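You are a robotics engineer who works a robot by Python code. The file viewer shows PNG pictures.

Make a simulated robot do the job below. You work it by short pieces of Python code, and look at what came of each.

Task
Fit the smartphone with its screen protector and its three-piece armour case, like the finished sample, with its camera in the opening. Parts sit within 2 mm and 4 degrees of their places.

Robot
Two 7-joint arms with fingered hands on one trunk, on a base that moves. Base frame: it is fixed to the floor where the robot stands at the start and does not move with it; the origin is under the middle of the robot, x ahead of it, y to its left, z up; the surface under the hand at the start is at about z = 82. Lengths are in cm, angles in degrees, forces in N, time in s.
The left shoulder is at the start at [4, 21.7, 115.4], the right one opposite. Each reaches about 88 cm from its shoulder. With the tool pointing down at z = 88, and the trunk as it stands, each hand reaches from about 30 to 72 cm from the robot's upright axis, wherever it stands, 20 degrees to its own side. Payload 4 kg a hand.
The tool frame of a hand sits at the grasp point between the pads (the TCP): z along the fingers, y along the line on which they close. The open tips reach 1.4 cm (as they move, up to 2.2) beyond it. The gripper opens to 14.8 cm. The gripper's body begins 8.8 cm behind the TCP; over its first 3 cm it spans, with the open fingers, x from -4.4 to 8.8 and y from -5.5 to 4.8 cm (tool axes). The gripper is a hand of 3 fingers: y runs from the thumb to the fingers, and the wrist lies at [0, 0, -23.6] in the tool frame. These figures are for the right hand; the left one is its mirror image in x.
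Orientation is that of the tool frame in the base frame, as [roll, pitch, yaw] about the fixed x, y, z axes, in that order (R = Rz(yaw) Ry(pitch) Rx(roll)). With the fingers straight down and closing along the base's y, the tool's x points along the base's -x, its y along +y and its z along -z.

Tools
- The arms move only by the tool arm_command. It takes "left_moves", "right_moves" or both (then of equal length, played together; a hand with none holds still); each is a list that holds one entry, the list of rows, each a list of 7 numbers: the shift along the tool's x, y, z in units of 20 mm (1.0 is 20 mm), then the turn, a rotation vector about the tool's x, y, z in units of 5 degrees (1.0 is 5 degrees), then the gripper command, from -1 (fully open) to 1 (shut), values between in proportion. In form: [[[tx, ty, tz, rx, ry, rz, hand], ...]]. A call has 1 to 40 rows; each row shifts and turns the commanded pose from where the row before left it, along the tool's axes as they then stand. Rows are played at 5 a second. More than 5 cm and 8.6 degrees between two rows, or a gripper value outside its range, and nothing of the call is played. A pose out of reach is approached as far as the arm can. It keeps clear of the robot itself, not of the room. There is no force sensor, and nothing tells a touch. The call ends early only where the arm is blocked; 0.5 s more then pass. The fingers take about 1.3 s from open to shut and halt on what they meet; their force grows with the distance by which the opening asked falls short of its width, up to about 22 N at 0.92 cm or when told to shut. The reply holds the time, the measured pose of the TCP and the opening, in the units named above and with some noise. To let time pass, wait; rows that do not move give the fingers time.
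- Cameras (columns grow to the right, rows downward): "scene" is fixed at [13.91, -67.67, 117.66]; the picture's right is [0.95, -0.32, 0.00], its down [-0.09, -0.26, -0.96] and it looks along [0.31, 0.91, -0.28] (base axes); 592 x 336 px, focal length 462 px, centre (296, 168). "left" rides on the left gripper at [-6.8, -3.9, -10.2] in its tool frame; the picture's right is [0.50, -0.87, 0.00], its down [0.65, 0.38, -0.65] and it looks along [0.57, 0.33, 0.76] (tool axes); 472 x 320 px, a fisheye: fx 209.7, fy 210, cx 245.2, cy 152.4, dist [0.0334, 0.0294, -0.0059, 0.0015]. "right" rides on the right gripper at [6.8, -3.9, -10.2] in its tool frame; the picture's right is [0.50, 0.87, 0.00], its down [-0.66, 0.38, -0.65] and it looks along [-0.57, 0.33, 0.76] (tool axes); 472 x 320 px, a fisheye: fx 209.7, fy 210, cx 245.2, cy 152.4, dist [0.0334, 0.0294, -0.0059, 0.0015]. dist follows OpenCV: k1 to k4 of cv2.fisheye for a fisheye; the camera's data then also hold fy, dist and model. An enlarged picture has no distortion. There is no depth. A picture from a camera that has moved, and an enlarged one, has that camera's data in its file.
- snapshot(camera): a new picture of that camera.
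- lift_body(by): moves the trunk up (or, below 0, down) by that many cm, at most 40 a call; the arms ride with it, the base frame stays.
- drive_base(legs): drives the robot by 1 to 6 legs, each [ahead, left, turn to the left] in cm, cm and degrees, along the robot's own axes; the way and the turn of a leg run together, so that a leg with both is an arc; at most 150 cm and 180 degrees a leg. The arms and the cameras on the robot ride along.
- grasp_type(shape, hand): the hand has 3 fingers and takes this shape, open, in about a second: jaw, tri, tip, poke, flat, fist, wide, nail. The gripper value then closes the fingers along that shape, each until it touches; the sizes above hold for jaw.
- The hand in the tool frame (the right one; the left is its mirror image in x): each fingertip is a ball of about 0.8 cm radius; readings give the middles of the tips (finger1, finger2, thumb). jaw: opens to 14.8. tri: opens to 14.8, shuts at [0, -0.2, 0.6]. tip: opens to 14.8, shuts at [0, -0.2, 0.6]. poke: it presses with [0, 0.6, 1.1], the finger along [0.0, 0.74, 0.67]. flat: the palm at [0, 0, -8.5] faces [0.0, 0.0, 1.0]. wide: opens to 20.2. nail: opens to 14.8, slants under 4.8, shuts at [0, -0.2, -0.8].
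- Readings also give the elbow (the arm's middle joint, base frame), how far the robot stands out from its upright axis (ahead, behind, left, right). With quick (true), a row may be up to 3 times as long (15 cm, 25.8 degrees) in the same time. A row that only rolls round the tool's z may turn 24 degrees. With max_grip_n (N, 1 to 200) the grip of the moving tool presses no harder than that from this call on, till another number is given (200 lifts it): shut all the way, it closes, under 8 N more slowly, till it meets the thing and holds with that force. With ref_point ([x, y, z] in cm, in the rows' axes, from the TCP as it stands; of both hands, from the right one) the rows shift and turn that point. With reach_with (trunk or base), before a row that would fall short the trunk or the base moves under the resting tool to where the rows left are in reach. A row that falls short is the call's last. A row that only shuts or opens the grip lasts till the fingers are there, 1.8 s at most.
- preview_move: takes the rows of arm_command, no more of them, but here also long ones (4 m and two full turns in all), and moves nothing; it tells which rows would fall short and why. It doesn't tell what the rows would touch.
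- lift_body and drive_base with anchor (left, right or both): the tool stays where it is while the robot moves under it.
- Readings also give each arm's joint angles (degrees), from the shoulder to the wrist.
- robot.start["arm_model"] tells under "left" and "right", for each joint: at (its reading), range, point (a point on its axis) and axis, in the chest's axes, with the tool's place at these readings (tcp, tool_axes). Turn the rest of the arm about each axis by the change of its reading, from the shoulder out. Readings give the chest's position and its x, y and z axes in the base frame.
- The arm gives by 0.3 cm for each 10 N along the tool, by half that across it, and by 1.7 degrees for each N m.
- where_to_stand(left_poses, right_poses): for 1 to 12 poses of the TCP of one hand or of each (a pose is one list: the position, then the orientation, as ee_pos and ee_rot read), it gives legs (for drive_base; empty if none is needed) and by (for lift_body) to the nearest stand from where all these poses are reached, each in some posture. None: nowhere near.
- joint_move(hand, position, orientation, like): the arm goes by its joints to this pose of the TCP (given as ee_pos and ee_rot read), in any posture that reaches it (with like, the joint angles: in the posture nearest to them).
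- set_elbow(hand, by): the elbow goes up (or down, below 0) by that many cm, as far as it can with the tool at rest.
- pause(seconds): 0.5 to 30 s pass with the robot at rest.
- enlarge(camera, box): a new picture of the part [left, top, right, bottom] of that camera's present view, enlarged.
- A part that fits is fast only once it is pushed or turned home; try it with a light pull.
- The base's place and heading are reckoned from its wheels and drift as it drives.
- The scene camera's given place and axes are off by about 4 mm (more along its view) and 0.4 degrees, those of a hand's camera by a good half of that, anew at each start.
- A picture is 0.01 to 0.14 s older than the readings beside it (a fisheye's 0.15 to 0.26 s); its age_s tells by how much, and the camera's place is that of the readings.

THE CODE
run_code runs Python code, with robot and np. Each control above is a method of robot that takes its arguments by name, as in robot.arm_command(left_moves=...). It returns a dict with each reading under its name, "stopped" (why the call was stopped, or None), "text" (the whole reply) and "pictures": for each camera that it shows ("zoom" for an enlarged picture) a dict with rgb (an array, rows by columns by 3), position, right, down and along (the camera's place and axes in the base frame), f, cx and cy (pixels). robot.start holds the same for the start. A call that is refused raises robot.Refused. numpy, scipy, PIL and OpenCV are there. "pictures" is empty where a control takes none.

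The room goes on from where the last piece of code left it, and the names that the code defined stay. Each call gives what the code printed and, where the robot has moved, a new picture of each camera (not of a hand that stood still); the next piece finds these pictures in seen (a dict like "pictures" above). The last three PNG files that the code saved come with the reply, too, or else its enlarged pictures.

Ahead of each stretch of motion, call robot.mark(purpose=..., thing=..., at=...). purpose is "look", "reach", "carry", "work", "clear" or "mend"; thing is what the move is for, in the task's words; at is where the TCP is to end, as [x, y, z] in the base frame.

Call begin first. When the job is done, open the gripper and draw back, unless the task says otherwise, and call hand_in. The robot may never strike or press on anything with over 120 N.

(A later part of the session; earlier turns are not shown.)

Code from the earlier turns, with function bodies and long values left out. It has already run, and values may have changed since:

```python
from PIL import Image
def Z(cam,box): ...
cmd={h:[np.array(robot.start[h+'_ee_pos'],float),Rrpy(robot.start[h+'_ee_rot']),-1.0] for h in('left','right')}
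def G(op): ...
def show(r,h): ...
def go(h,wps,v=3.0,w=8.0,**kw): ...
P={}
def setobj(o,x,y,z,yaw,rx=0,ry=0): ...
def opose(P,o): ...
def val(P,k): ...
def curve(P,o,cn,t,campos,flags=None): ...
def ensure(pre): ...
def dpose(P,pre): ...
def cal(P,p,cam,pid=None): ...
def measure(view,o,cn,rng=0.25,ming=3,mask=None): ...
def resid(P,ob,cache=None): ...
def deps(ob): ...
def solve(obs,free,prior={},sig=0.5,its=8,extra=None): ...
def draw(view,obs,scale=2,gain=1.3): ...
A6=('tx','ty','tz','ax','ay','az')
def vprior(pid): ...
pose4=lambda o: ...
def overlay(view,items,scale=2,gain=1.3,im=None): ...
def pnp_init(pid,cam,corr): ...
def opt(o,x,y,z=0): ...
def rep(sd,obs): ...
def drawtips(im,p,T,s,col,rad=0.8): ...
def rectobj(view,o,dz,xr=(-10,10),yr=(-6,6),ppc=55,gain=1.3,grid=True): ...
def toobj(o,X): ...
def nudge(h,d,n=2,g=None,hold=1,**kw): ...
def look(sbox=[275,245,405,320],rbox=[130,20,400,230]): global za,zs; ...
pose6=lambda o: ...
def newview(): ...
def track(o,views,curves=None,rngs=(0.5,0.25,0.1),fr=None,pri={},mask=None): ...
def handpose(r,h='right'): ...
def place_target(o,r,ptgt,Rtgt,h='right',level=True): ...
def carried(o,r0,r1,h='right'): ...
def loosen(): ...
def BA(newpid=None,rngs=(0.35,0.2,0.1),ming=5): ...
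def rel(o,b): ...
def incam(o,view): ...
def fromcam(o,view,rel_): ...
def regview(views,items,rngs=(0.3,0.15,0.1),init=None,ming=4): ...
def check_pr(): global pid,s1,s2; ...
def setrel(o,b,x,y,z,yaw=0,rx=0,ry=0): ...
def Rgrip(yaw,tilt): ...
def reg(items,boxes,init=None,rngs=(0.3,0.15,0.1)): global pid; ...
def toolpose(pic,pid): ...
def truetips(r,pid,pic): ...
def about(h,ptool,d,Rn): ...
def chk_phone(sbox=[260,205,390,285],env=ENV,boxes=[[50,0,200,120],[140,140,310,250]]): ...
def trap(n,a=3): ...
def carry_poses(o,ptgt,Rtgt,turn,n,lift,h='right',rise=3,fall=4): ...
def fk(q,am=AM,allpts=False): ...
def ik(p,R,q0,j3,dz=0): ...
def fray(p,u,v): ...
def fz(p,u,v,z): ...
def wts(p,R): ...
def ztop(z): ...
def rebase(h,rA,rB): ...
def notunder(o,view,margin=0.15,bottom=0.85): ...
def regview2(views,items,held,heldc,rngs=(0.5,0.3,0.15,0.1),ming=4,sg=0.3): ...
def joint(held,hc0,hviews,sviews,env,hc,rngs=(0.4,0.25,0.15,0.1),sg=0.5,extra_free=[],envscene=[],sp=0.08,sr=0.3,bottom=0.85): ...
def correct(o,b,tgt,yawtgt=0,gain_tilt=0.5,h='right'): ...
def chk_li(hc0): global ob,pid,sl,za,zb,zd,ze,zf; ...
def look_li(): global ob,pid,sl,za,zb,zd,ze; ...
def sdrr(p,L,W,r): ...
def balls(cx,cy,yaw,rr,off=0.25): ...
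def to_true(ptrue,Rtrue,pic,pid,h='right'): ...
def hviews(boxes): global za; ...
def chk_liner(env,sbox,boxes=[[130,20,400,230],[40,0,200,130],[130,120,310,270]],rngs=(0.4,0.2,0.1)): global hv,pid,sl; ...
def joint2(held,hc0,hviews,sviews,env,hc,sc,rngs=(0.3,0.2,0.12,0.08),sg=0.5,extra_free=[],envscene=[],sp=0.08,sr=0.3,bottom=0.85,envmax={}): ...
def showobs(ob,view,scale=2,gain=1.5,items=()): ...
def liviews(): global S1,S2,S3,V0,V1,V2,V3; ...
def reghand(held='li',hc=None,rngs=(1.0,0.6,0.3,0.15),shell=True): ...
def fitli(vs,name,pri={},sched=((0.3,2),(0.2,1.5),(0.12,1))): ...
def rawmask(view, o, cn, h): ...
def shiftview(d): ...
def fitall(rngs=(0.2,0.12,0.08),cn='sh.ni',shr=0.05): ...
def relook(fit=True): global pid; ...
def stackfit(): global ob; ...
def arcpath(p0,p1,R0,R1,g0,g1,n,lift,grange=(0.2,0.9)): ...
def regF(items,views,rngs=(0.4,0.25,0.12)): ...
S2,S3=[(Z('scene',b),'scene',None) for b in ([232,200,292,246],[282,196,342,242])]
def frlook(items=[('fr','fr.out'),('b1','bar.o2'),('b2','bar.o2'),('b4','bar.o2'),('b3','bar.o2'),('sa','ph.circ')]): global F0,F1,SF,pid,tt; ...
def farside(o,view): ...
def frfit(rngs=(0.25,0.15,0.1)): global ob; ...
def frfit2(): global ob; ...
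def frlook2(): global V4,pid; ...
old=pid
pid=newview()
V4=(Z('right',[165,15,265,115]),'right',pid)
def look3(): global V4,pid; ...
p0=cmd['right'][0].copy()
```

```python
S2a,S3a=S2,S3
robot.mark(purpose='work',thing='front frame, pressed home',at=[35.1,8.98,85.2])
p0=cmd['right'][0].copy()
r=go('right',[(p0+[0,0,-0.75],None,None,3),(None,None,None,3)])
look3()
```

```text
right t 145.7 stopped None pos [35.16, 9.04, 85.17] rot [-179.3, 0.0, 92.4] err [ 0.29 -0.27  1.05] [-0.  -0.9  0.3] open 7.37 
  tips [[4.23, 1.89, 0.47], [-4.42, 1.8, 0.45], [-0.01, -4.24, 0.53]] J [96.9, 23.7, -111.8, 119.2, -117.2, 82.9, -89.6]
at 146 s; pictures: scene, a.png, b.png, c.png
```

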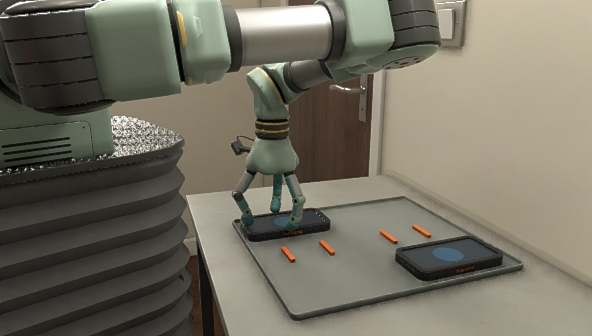

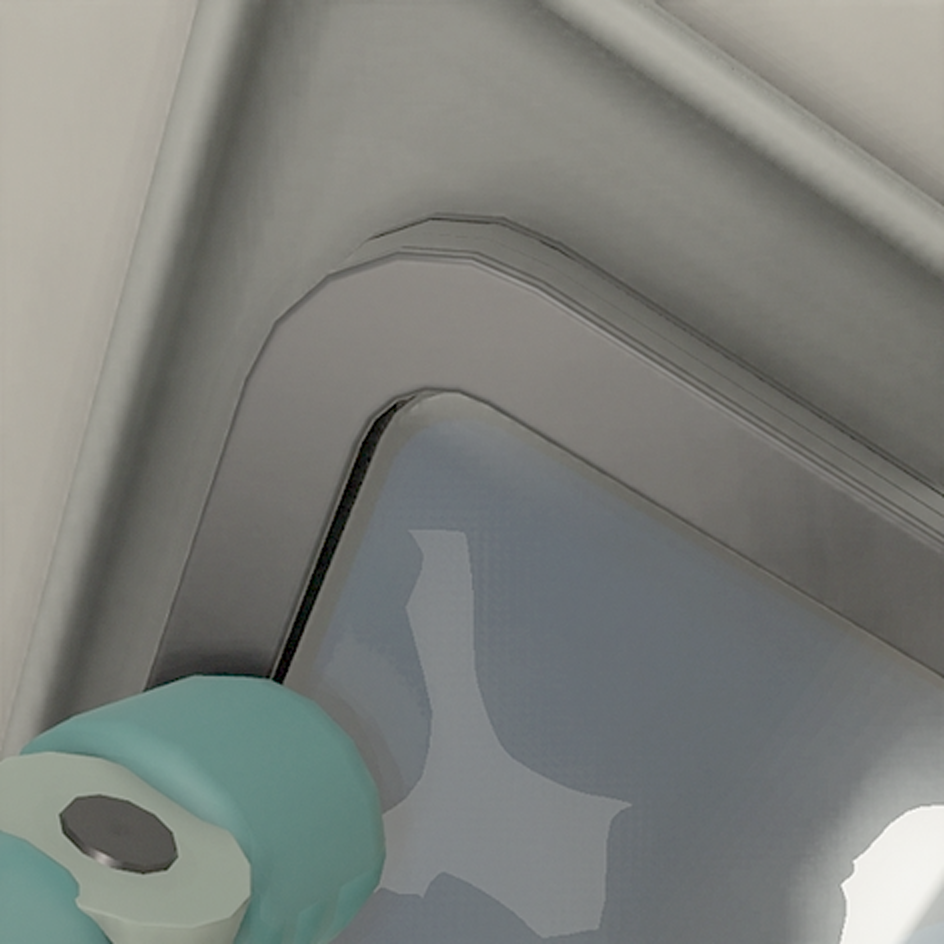

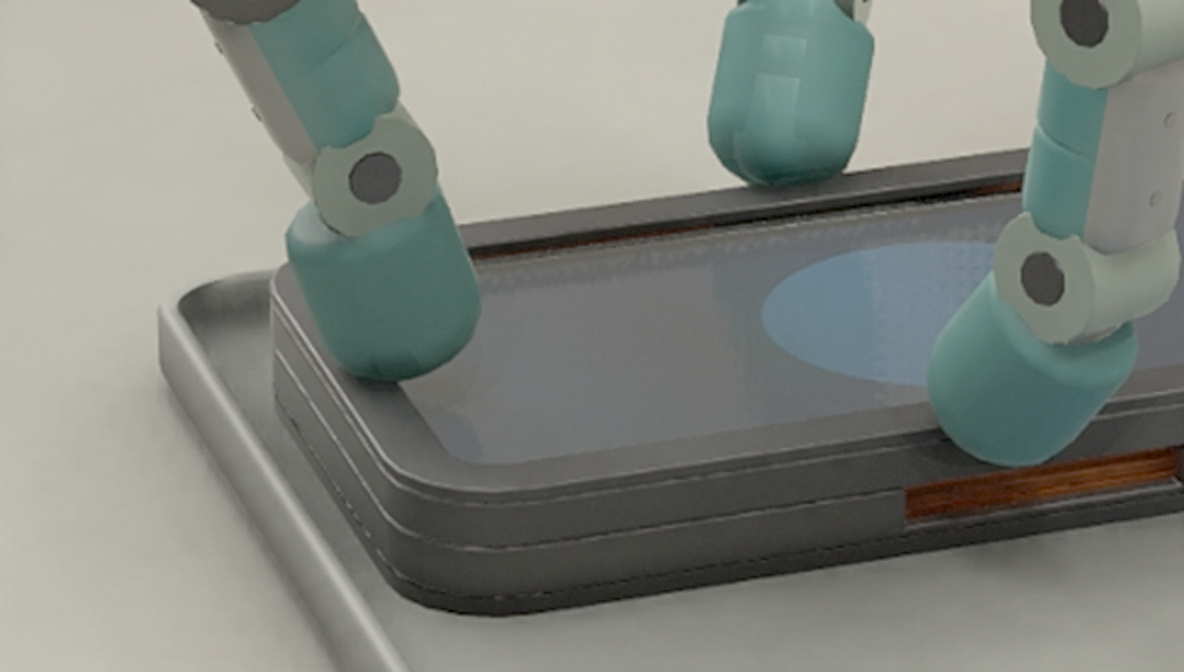

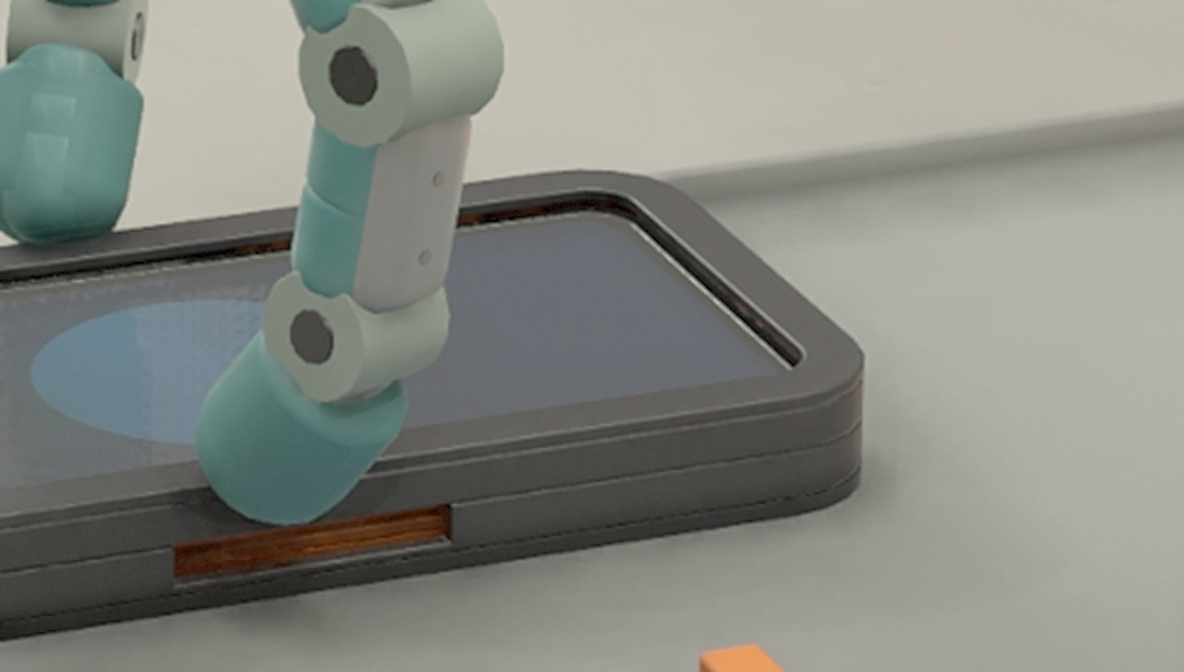

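```python
robot.mark(purpose='work',thing='front frame, light pull to try its hold',at=[35.15,8.98,85.65])
p0=cmd['right'][0].copy()
r=go('right',[(p0+[0,0,1.0],None,None,3),(p0+[0,0,1.4],None,None,2),(None,None,None,3)])
look3()
```

```text
right t 147.6 stopped None pos [35.14, 8.95, 85.68] rot [-178.2, 0.2, 92.6] err [ 0.27 -0.36  0.16] [-0.3  0.2  0.5] open 7.51 
  tips [[4.23, 2.0, 0.58], [-4.32, 2.06, 0.64], [-0.01, -4.24, 0.53]] J [97.3, 24.0, -111.4, 119.4, -115.6, 83.2, -90.5]
at 150 s; pictures: scene, right, a.png, b.png, c.png
```

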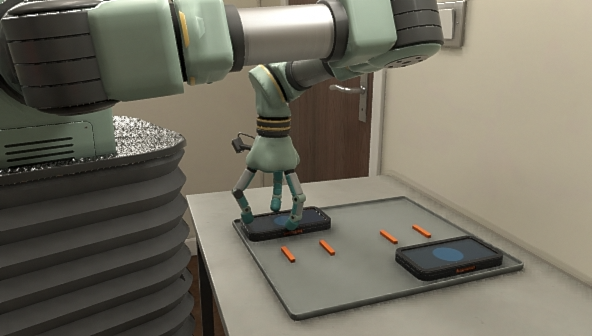

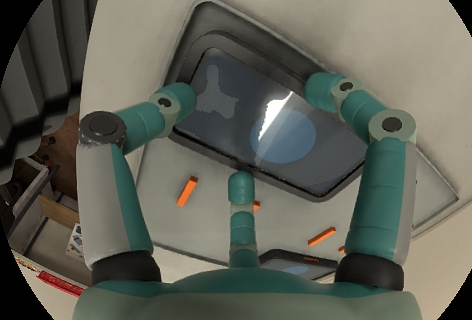

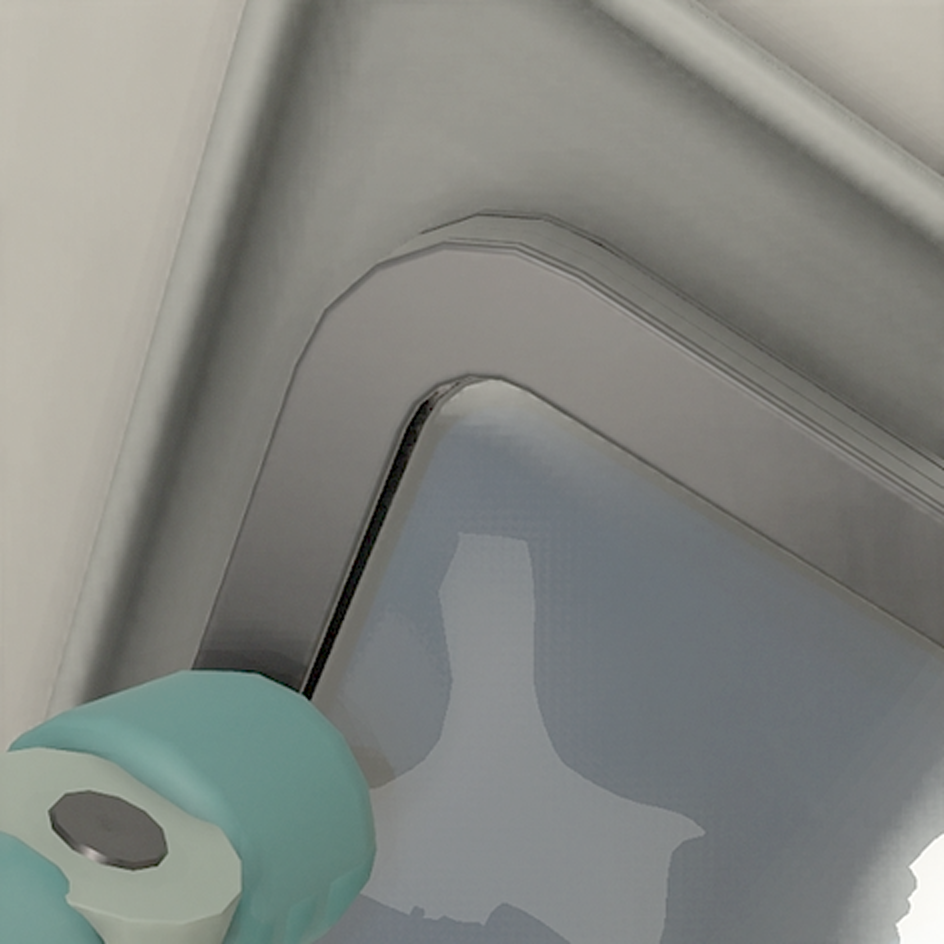

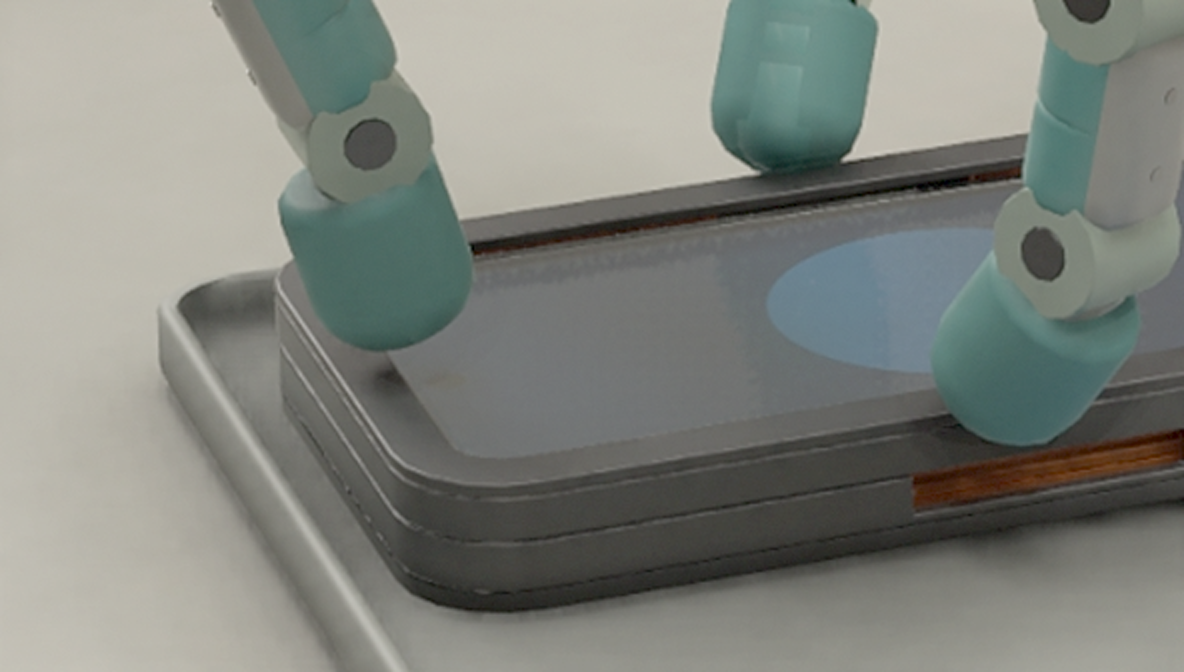

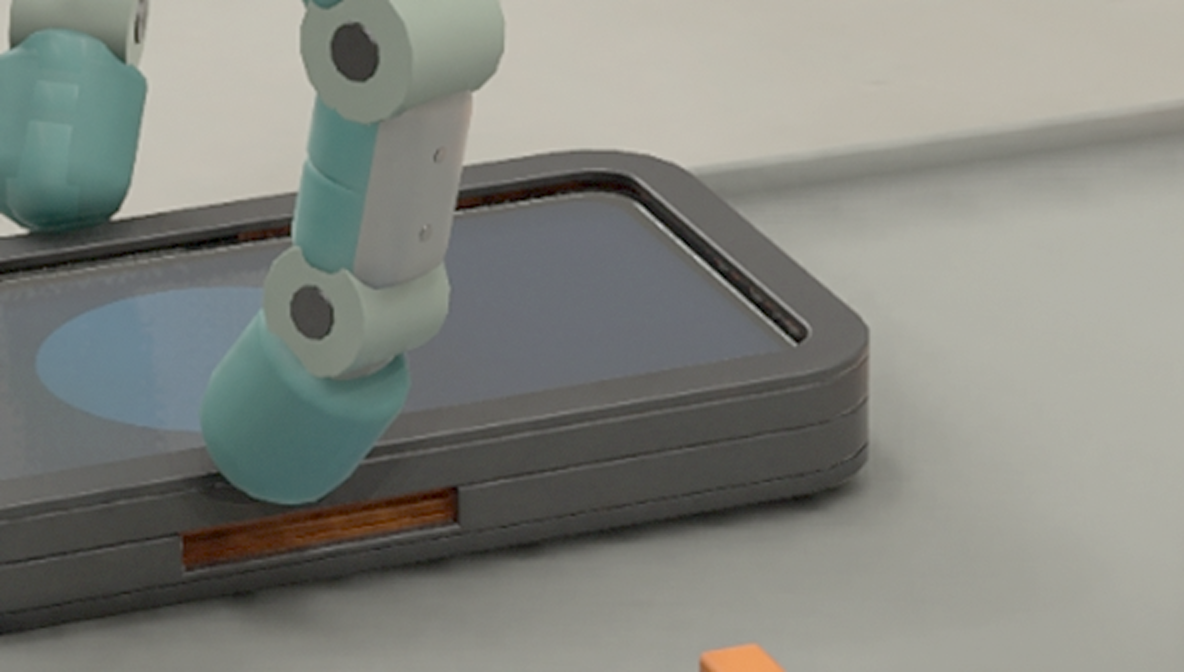

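```python
robot.mark(purpose='carry',thing='cased phone back down on the tray',at=[35.15,8.98,85.35])
p0=cmd['right'][0].copy()
r=go('right',[(p0+[0,0,-0.38],None,None,2),(None,None,None,1)])
robot.mark(purpose='clear',thing='cased phone',at=[33.5,7.0,97.0])
p1=cmd['right'][0].copy()
r=go('right',[(None,None,G(7.8),2),(p1+[0,0,0.1],None,G(10.0),3),(p1+[0,0,1.2],None,G(10.8),2),(p1+[-0.3,-0.3,5],None,G(12.5),2),(p1+[-1.4,-1.8,11.8],None,-1.0,4),(None,None,None,2)],max_grip_n=200)
old=pid; pid=newview()
for a in A6: P[pid+'.'+a]=P['v31.'+a]
S1,S2,S3=[(Z('scene',b),'scene',None) for b in ([222,182,342,250],[232,200,292,246],[282,196,342,242])]
Image.fromarray(overlay(S2,[],scale=2,gain=1.8)).save('b.png'); Image.fromarray(overlay(S3,[],scale=2,gain=1.8)).save('c.png')
W0=(Z('right',[170,10,370,170]),'right',pid); Image.fromarray(overlay(W0,[],scale=2,gain=1.6)).save('a.png')
```

```text
right t 151.6 stopped None pos [35.06, 8.96, 85.49] rot [-178.3, 0.0, 92.4] err [ 0.19 -0.35  0.35] [-0.1  0.1  0.3] open 7.51 
  tips [[4.23, 2.0, 0.58], [-4.32, 2.06, 0.64], [-0.01, -4.24, 0.53]] J [97.1, 23.9, -111.5, 119.4, -115.9, 83.0, -90.2]
right t 161.1 stopped None pos [33.91, 7.23, 97.11] rot [-178.4, 0.0, 92.5] err [ 0.44 -0.28  0.17] [-0.1 -0.   0.4] open 14.78 
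  tips [[7.09, 4.08, 0.61], [-7.12, 4.17, 0.56], [0.02, -8.25, 0.6]] J [110.3, 27.9, -103.6, 124.2, -102.8, 91.4, -95.5]
at 161 s; pictures: scene, right, b.png, c.png, a.png
```

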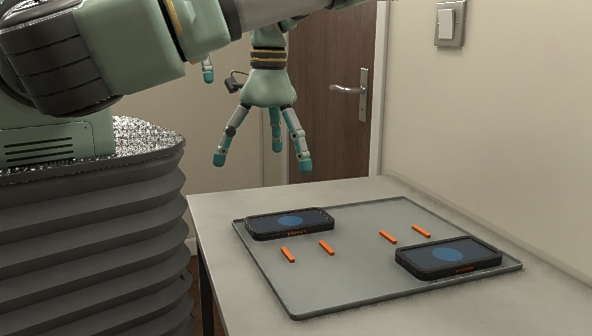

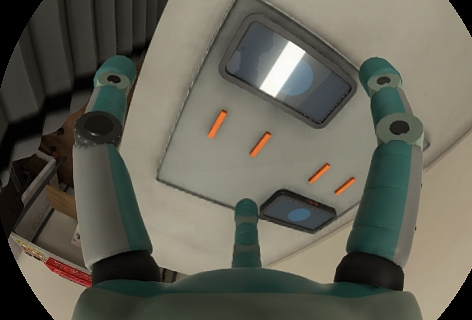

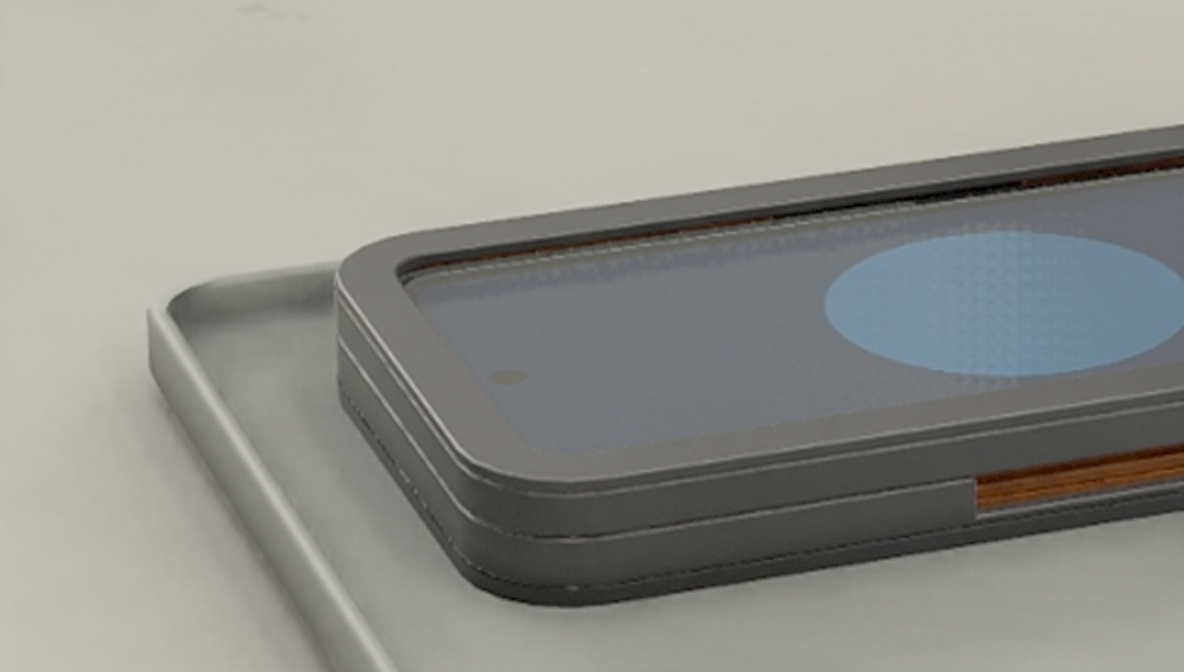

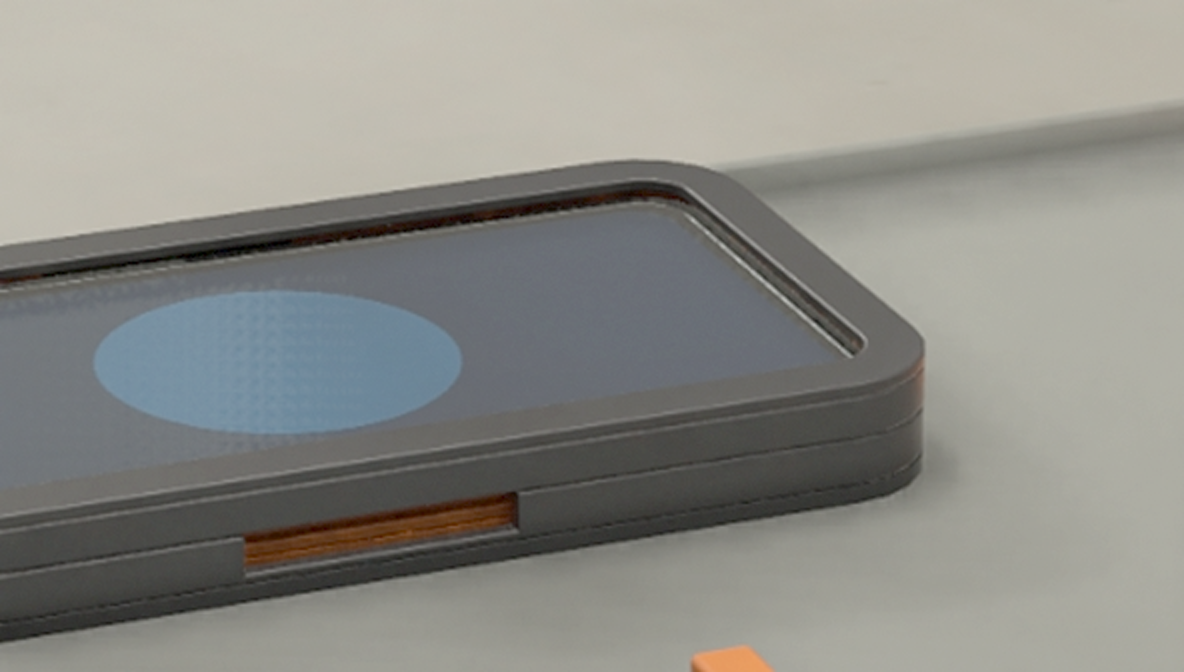

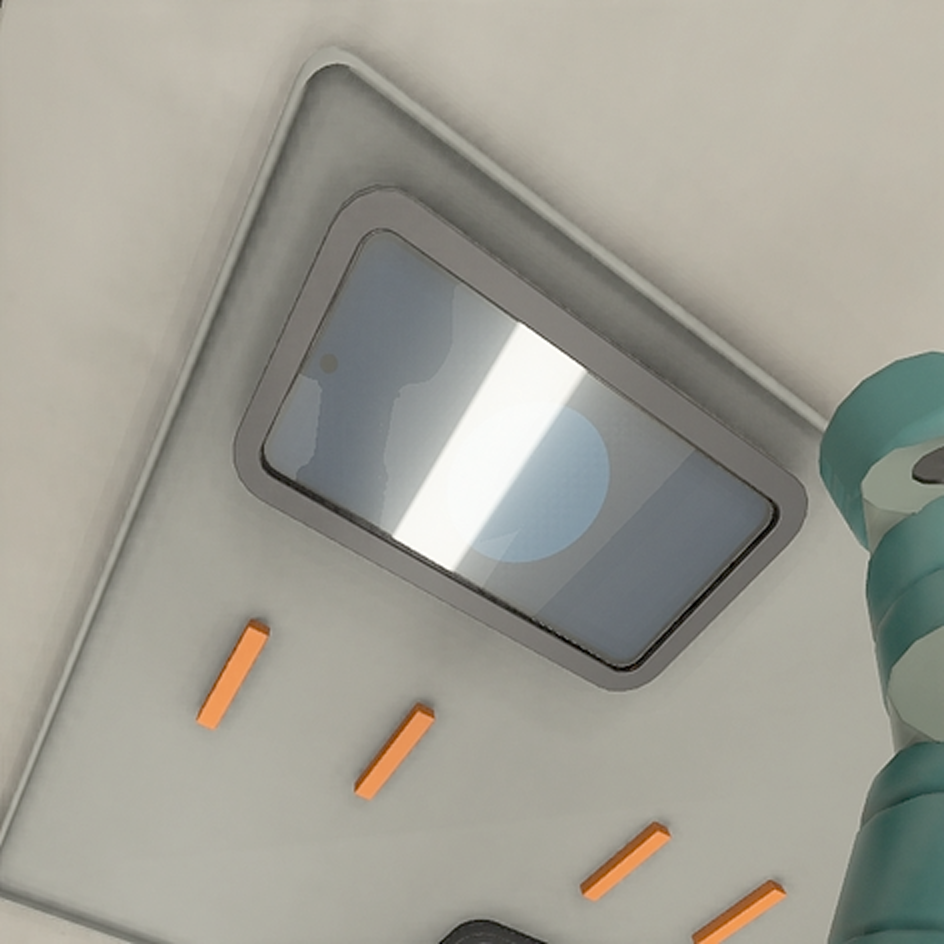

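```python
W1=(Z('right',[215,0,365,135]),'right',pid); W2=(Z('right',[190,100,370,245]),'right',pid)
T0=(Z('scene',[238,198,344,248]),'scene',None); T1=(Z('scene',[388,230,510,288]),'scene',None)
sa0=[P['sa.'+k] for k in 'xyz']
track('sa',[T1],['ph.circ'],rngs=(0.4,0.2),fr=['sa.x','sa.y']); print('sample was',sa0)
for b in ('b1','b2','b3','b4'): P[b+'.x']-=0.1
regF([('b1','bar.o2'),('b2','bar.o2'),('b4','bar.o2'),('b3','bar.o2'),('sa','ph.circ')],[W2],rngs=(0.8,0.4,0.2))
setobj('fr',38.7,8.85,83.98,3.0,0,0)
for rng,sig in ((0.6,4),(0.3,2),(0.15,1)):
    ob=[measure(v,'fr','fr.out',rng,ming=4,mask=(lambda X,t:((cal(P,*v)['position']-X)@np.array([0,1,0])>0) if False else np.ones(len(t),bool))) for v in (W1,)]+[measure(T0,'fr','fr.out',rng,ming=4,mask=lambda X,t:toobj('fr',X)[:,2]>-0.1)]
    sd=solve(ob,pose6('fr'),{'fr.rx':(0,0.5),'fr.ry':(0,0.5)},its=6,sig=sig)
print({k:round(float(P[k]),3) for k in sd})
setrel('ph','fr',0,0,-0.27,180); track('ph',[T0,W1],['ph.circ'],rngs=(0.25,0.12),fr=['ph.x','ph.y','ph.z']); rel('ph','fr')
setrel('sh','fr',0,0,-0.72,0); track('sh',[T0],['sh.out'],rngs=(0.2,0.1),fr=['sh.x','sh.z','sh.yaw']); rel('sh','fr')
Image.fromarray(overlay(T0,[],scale=2,gain=1.8)).save('a.png'); Image.fromarray(overlay(T1,[],scale=2,gain=1.8)).save('b.png')
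cs=[Z('right',b) for b in ([235,5,275,45],[212,45,252,85],[300,95,340,135],[325,65,365,105])]
ims=[overlay((c,'right',pid),[],scale=1,gain=1.9) for c in cs]
Image.fromarray(np.vstack([np.hstack(ims[:2]),np.hstack(ims[2:])])).save('c.png')
```

```text
sa {'x': (58.754, 0.007), 'y': (-12.055, 0.008)} [(40, 0.11)]
sample was [np.float64(58.82024485757291), np.float64(-12.078096219624666), np.float64(83.70978598527617)]
v44 [-0.281 -0.014  0.38   0.084 -0.031  0.52 ] [('b1', 108, 0.2), ('b2', 108, 0.18), ('b4', 108, 0.27), ('b3', 108, 0.32), ('sa', 40, 0.1)]
{'fr.x': 38.581, 'fr.y': 8.839, 'fr.z': 84.089, 'fr.yaw': 2.698, 'fr.rx': -0.089, 'fr.ry': -0.066}
ph {'x': (38.599, 0.006), 'y': (8.849, 0.006), 'z': (83.708, 0.005)} [(40, 0.19), (23, 0.31)]
ph in fr [ 0.018  0.009 -0.381] [  0.   0. 180.]
sh {'x': (38.612, 0.006), 'z': (83.303, 0.005), 'yaw': (2.784, 0.103)} [(40, 0.06)]
sh in fr [ 0.03  -0.001 -0.785] [ 0.    -0.     0.086]
at 161 s; pictures: a.png, b.png, c.png
```

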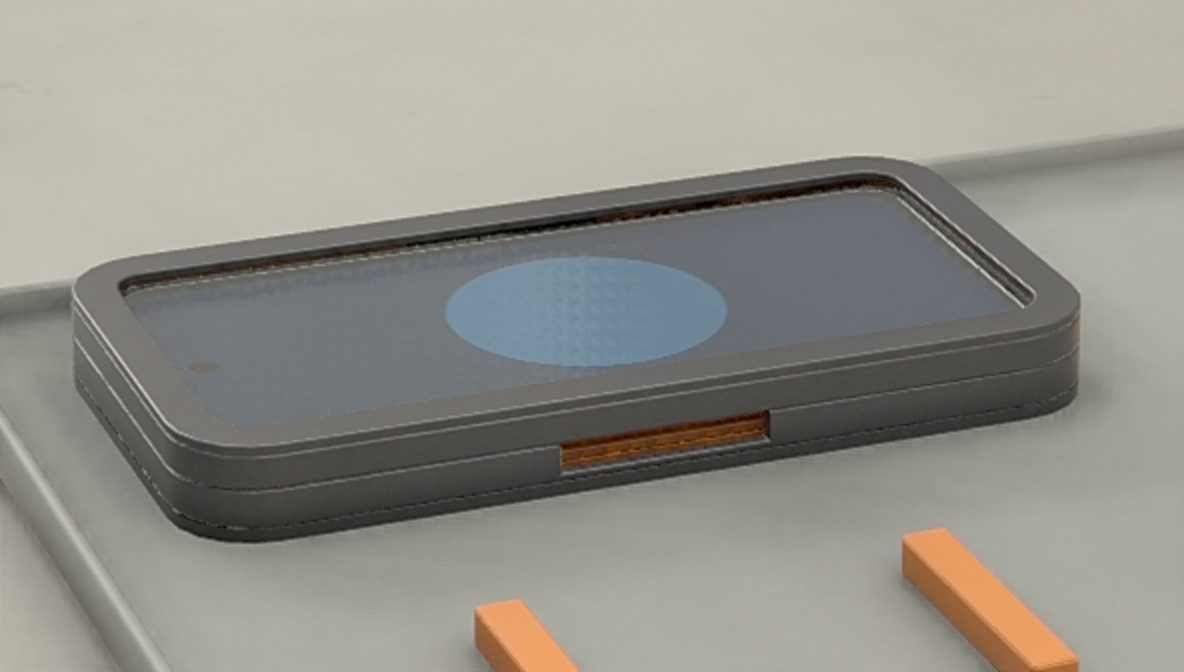

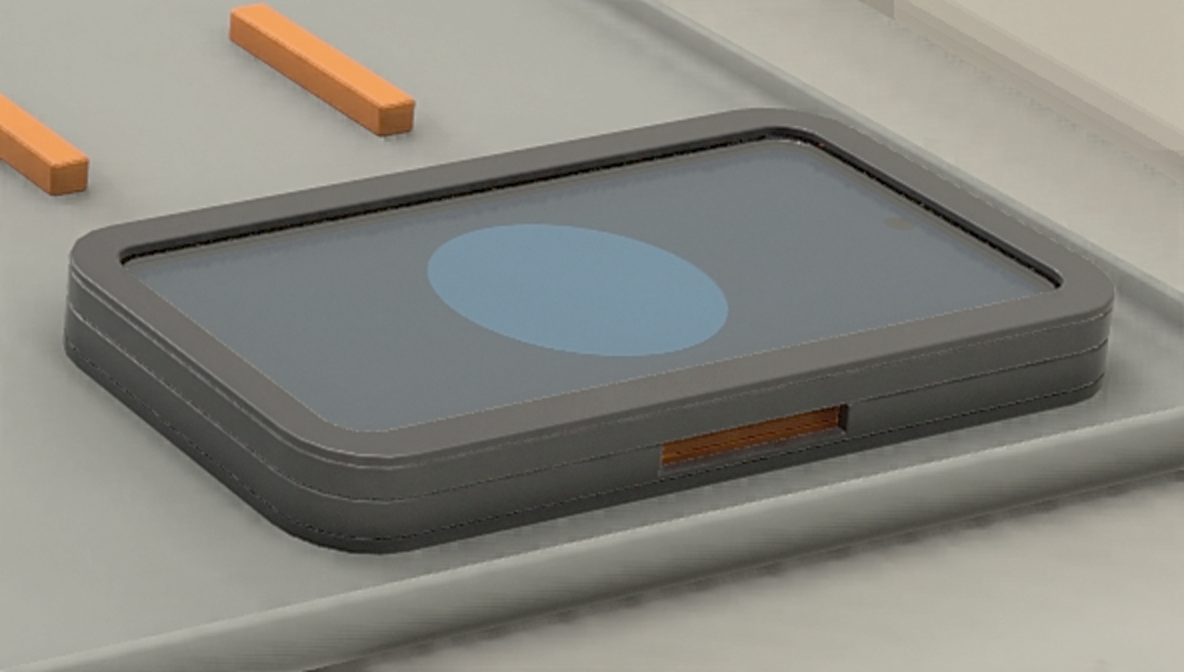

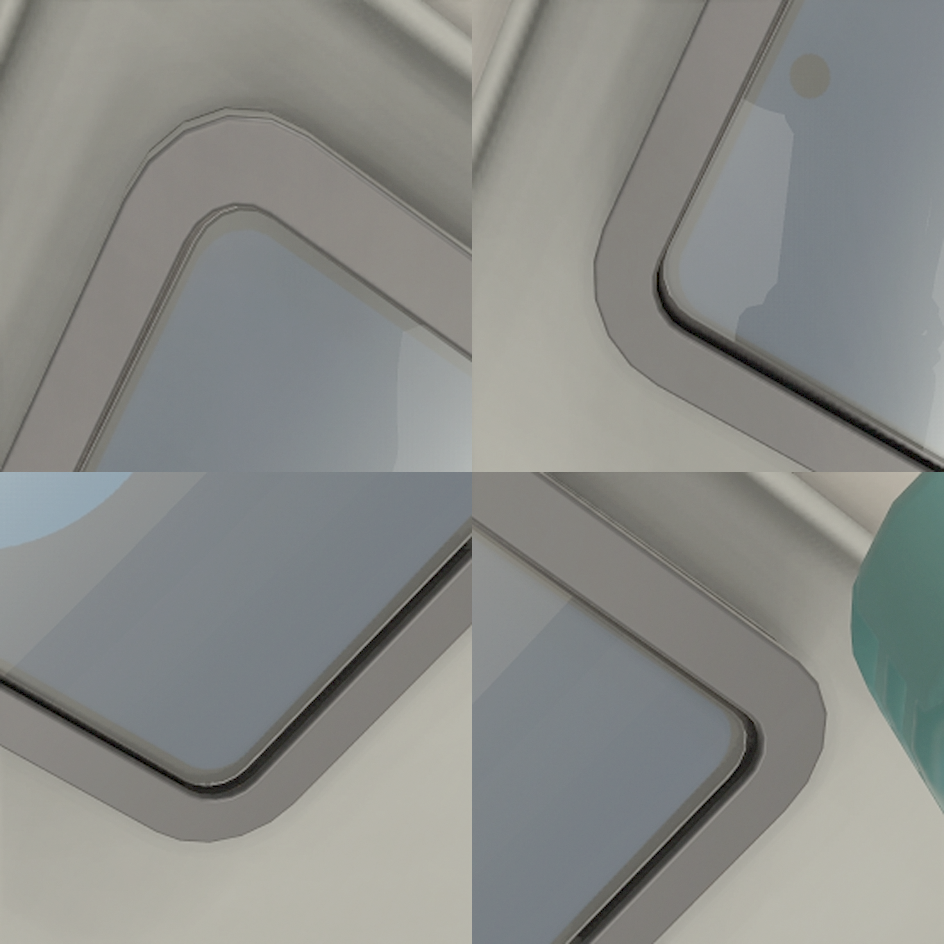

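```python
keep={k:P[k] for k in P if k.startswith(('fr.','sh.'))}
def heights(view,x,y,yaw):
    setobj('fr',x,y,84.05,yaw,0,0); setobj('sh',x,y,83.28,yaw,0,0)
    for rng,sig in ((0.25,2),(0.12,1)):
        ob=[measure(view,'fr','fr.out',rng,ming=4,mask=lambda X,t:toobj('fr',X)[:,2]>-0.1)]; solve(ob,['fr.z','fr.yaw'],{},its=5,sig=sig)
        ob2=[measure(view,'sh','sh.out',rng,ming=4)]; solve(ob2,['sh.z','sh.yaw'],{},its=5,sig=sig)
    print('top',round(P['fr.z'],3),'bottom',round(P['sh.z']-P['sh.h'],3),'thickness',round(P['fr.z']-P['sh.z']+P['sh.h'],3),len(ob[0]['t']),len(ob2[0]['t']))
heights(T0,38.6,8.85,2.7); heights(T1,P['sa.x'],P['sa.y'],P['sa.yaw'])
P.update(keep)
```

```text
top 84.079 bottom 82.42 thickness 1.659 54 40
top 84.036 bottom 82.364 thickness 1.672 39 40
at 161 s; pictures: none, as the robot has not moved
```

Request:
hand_in()

```text
Handed in.
```

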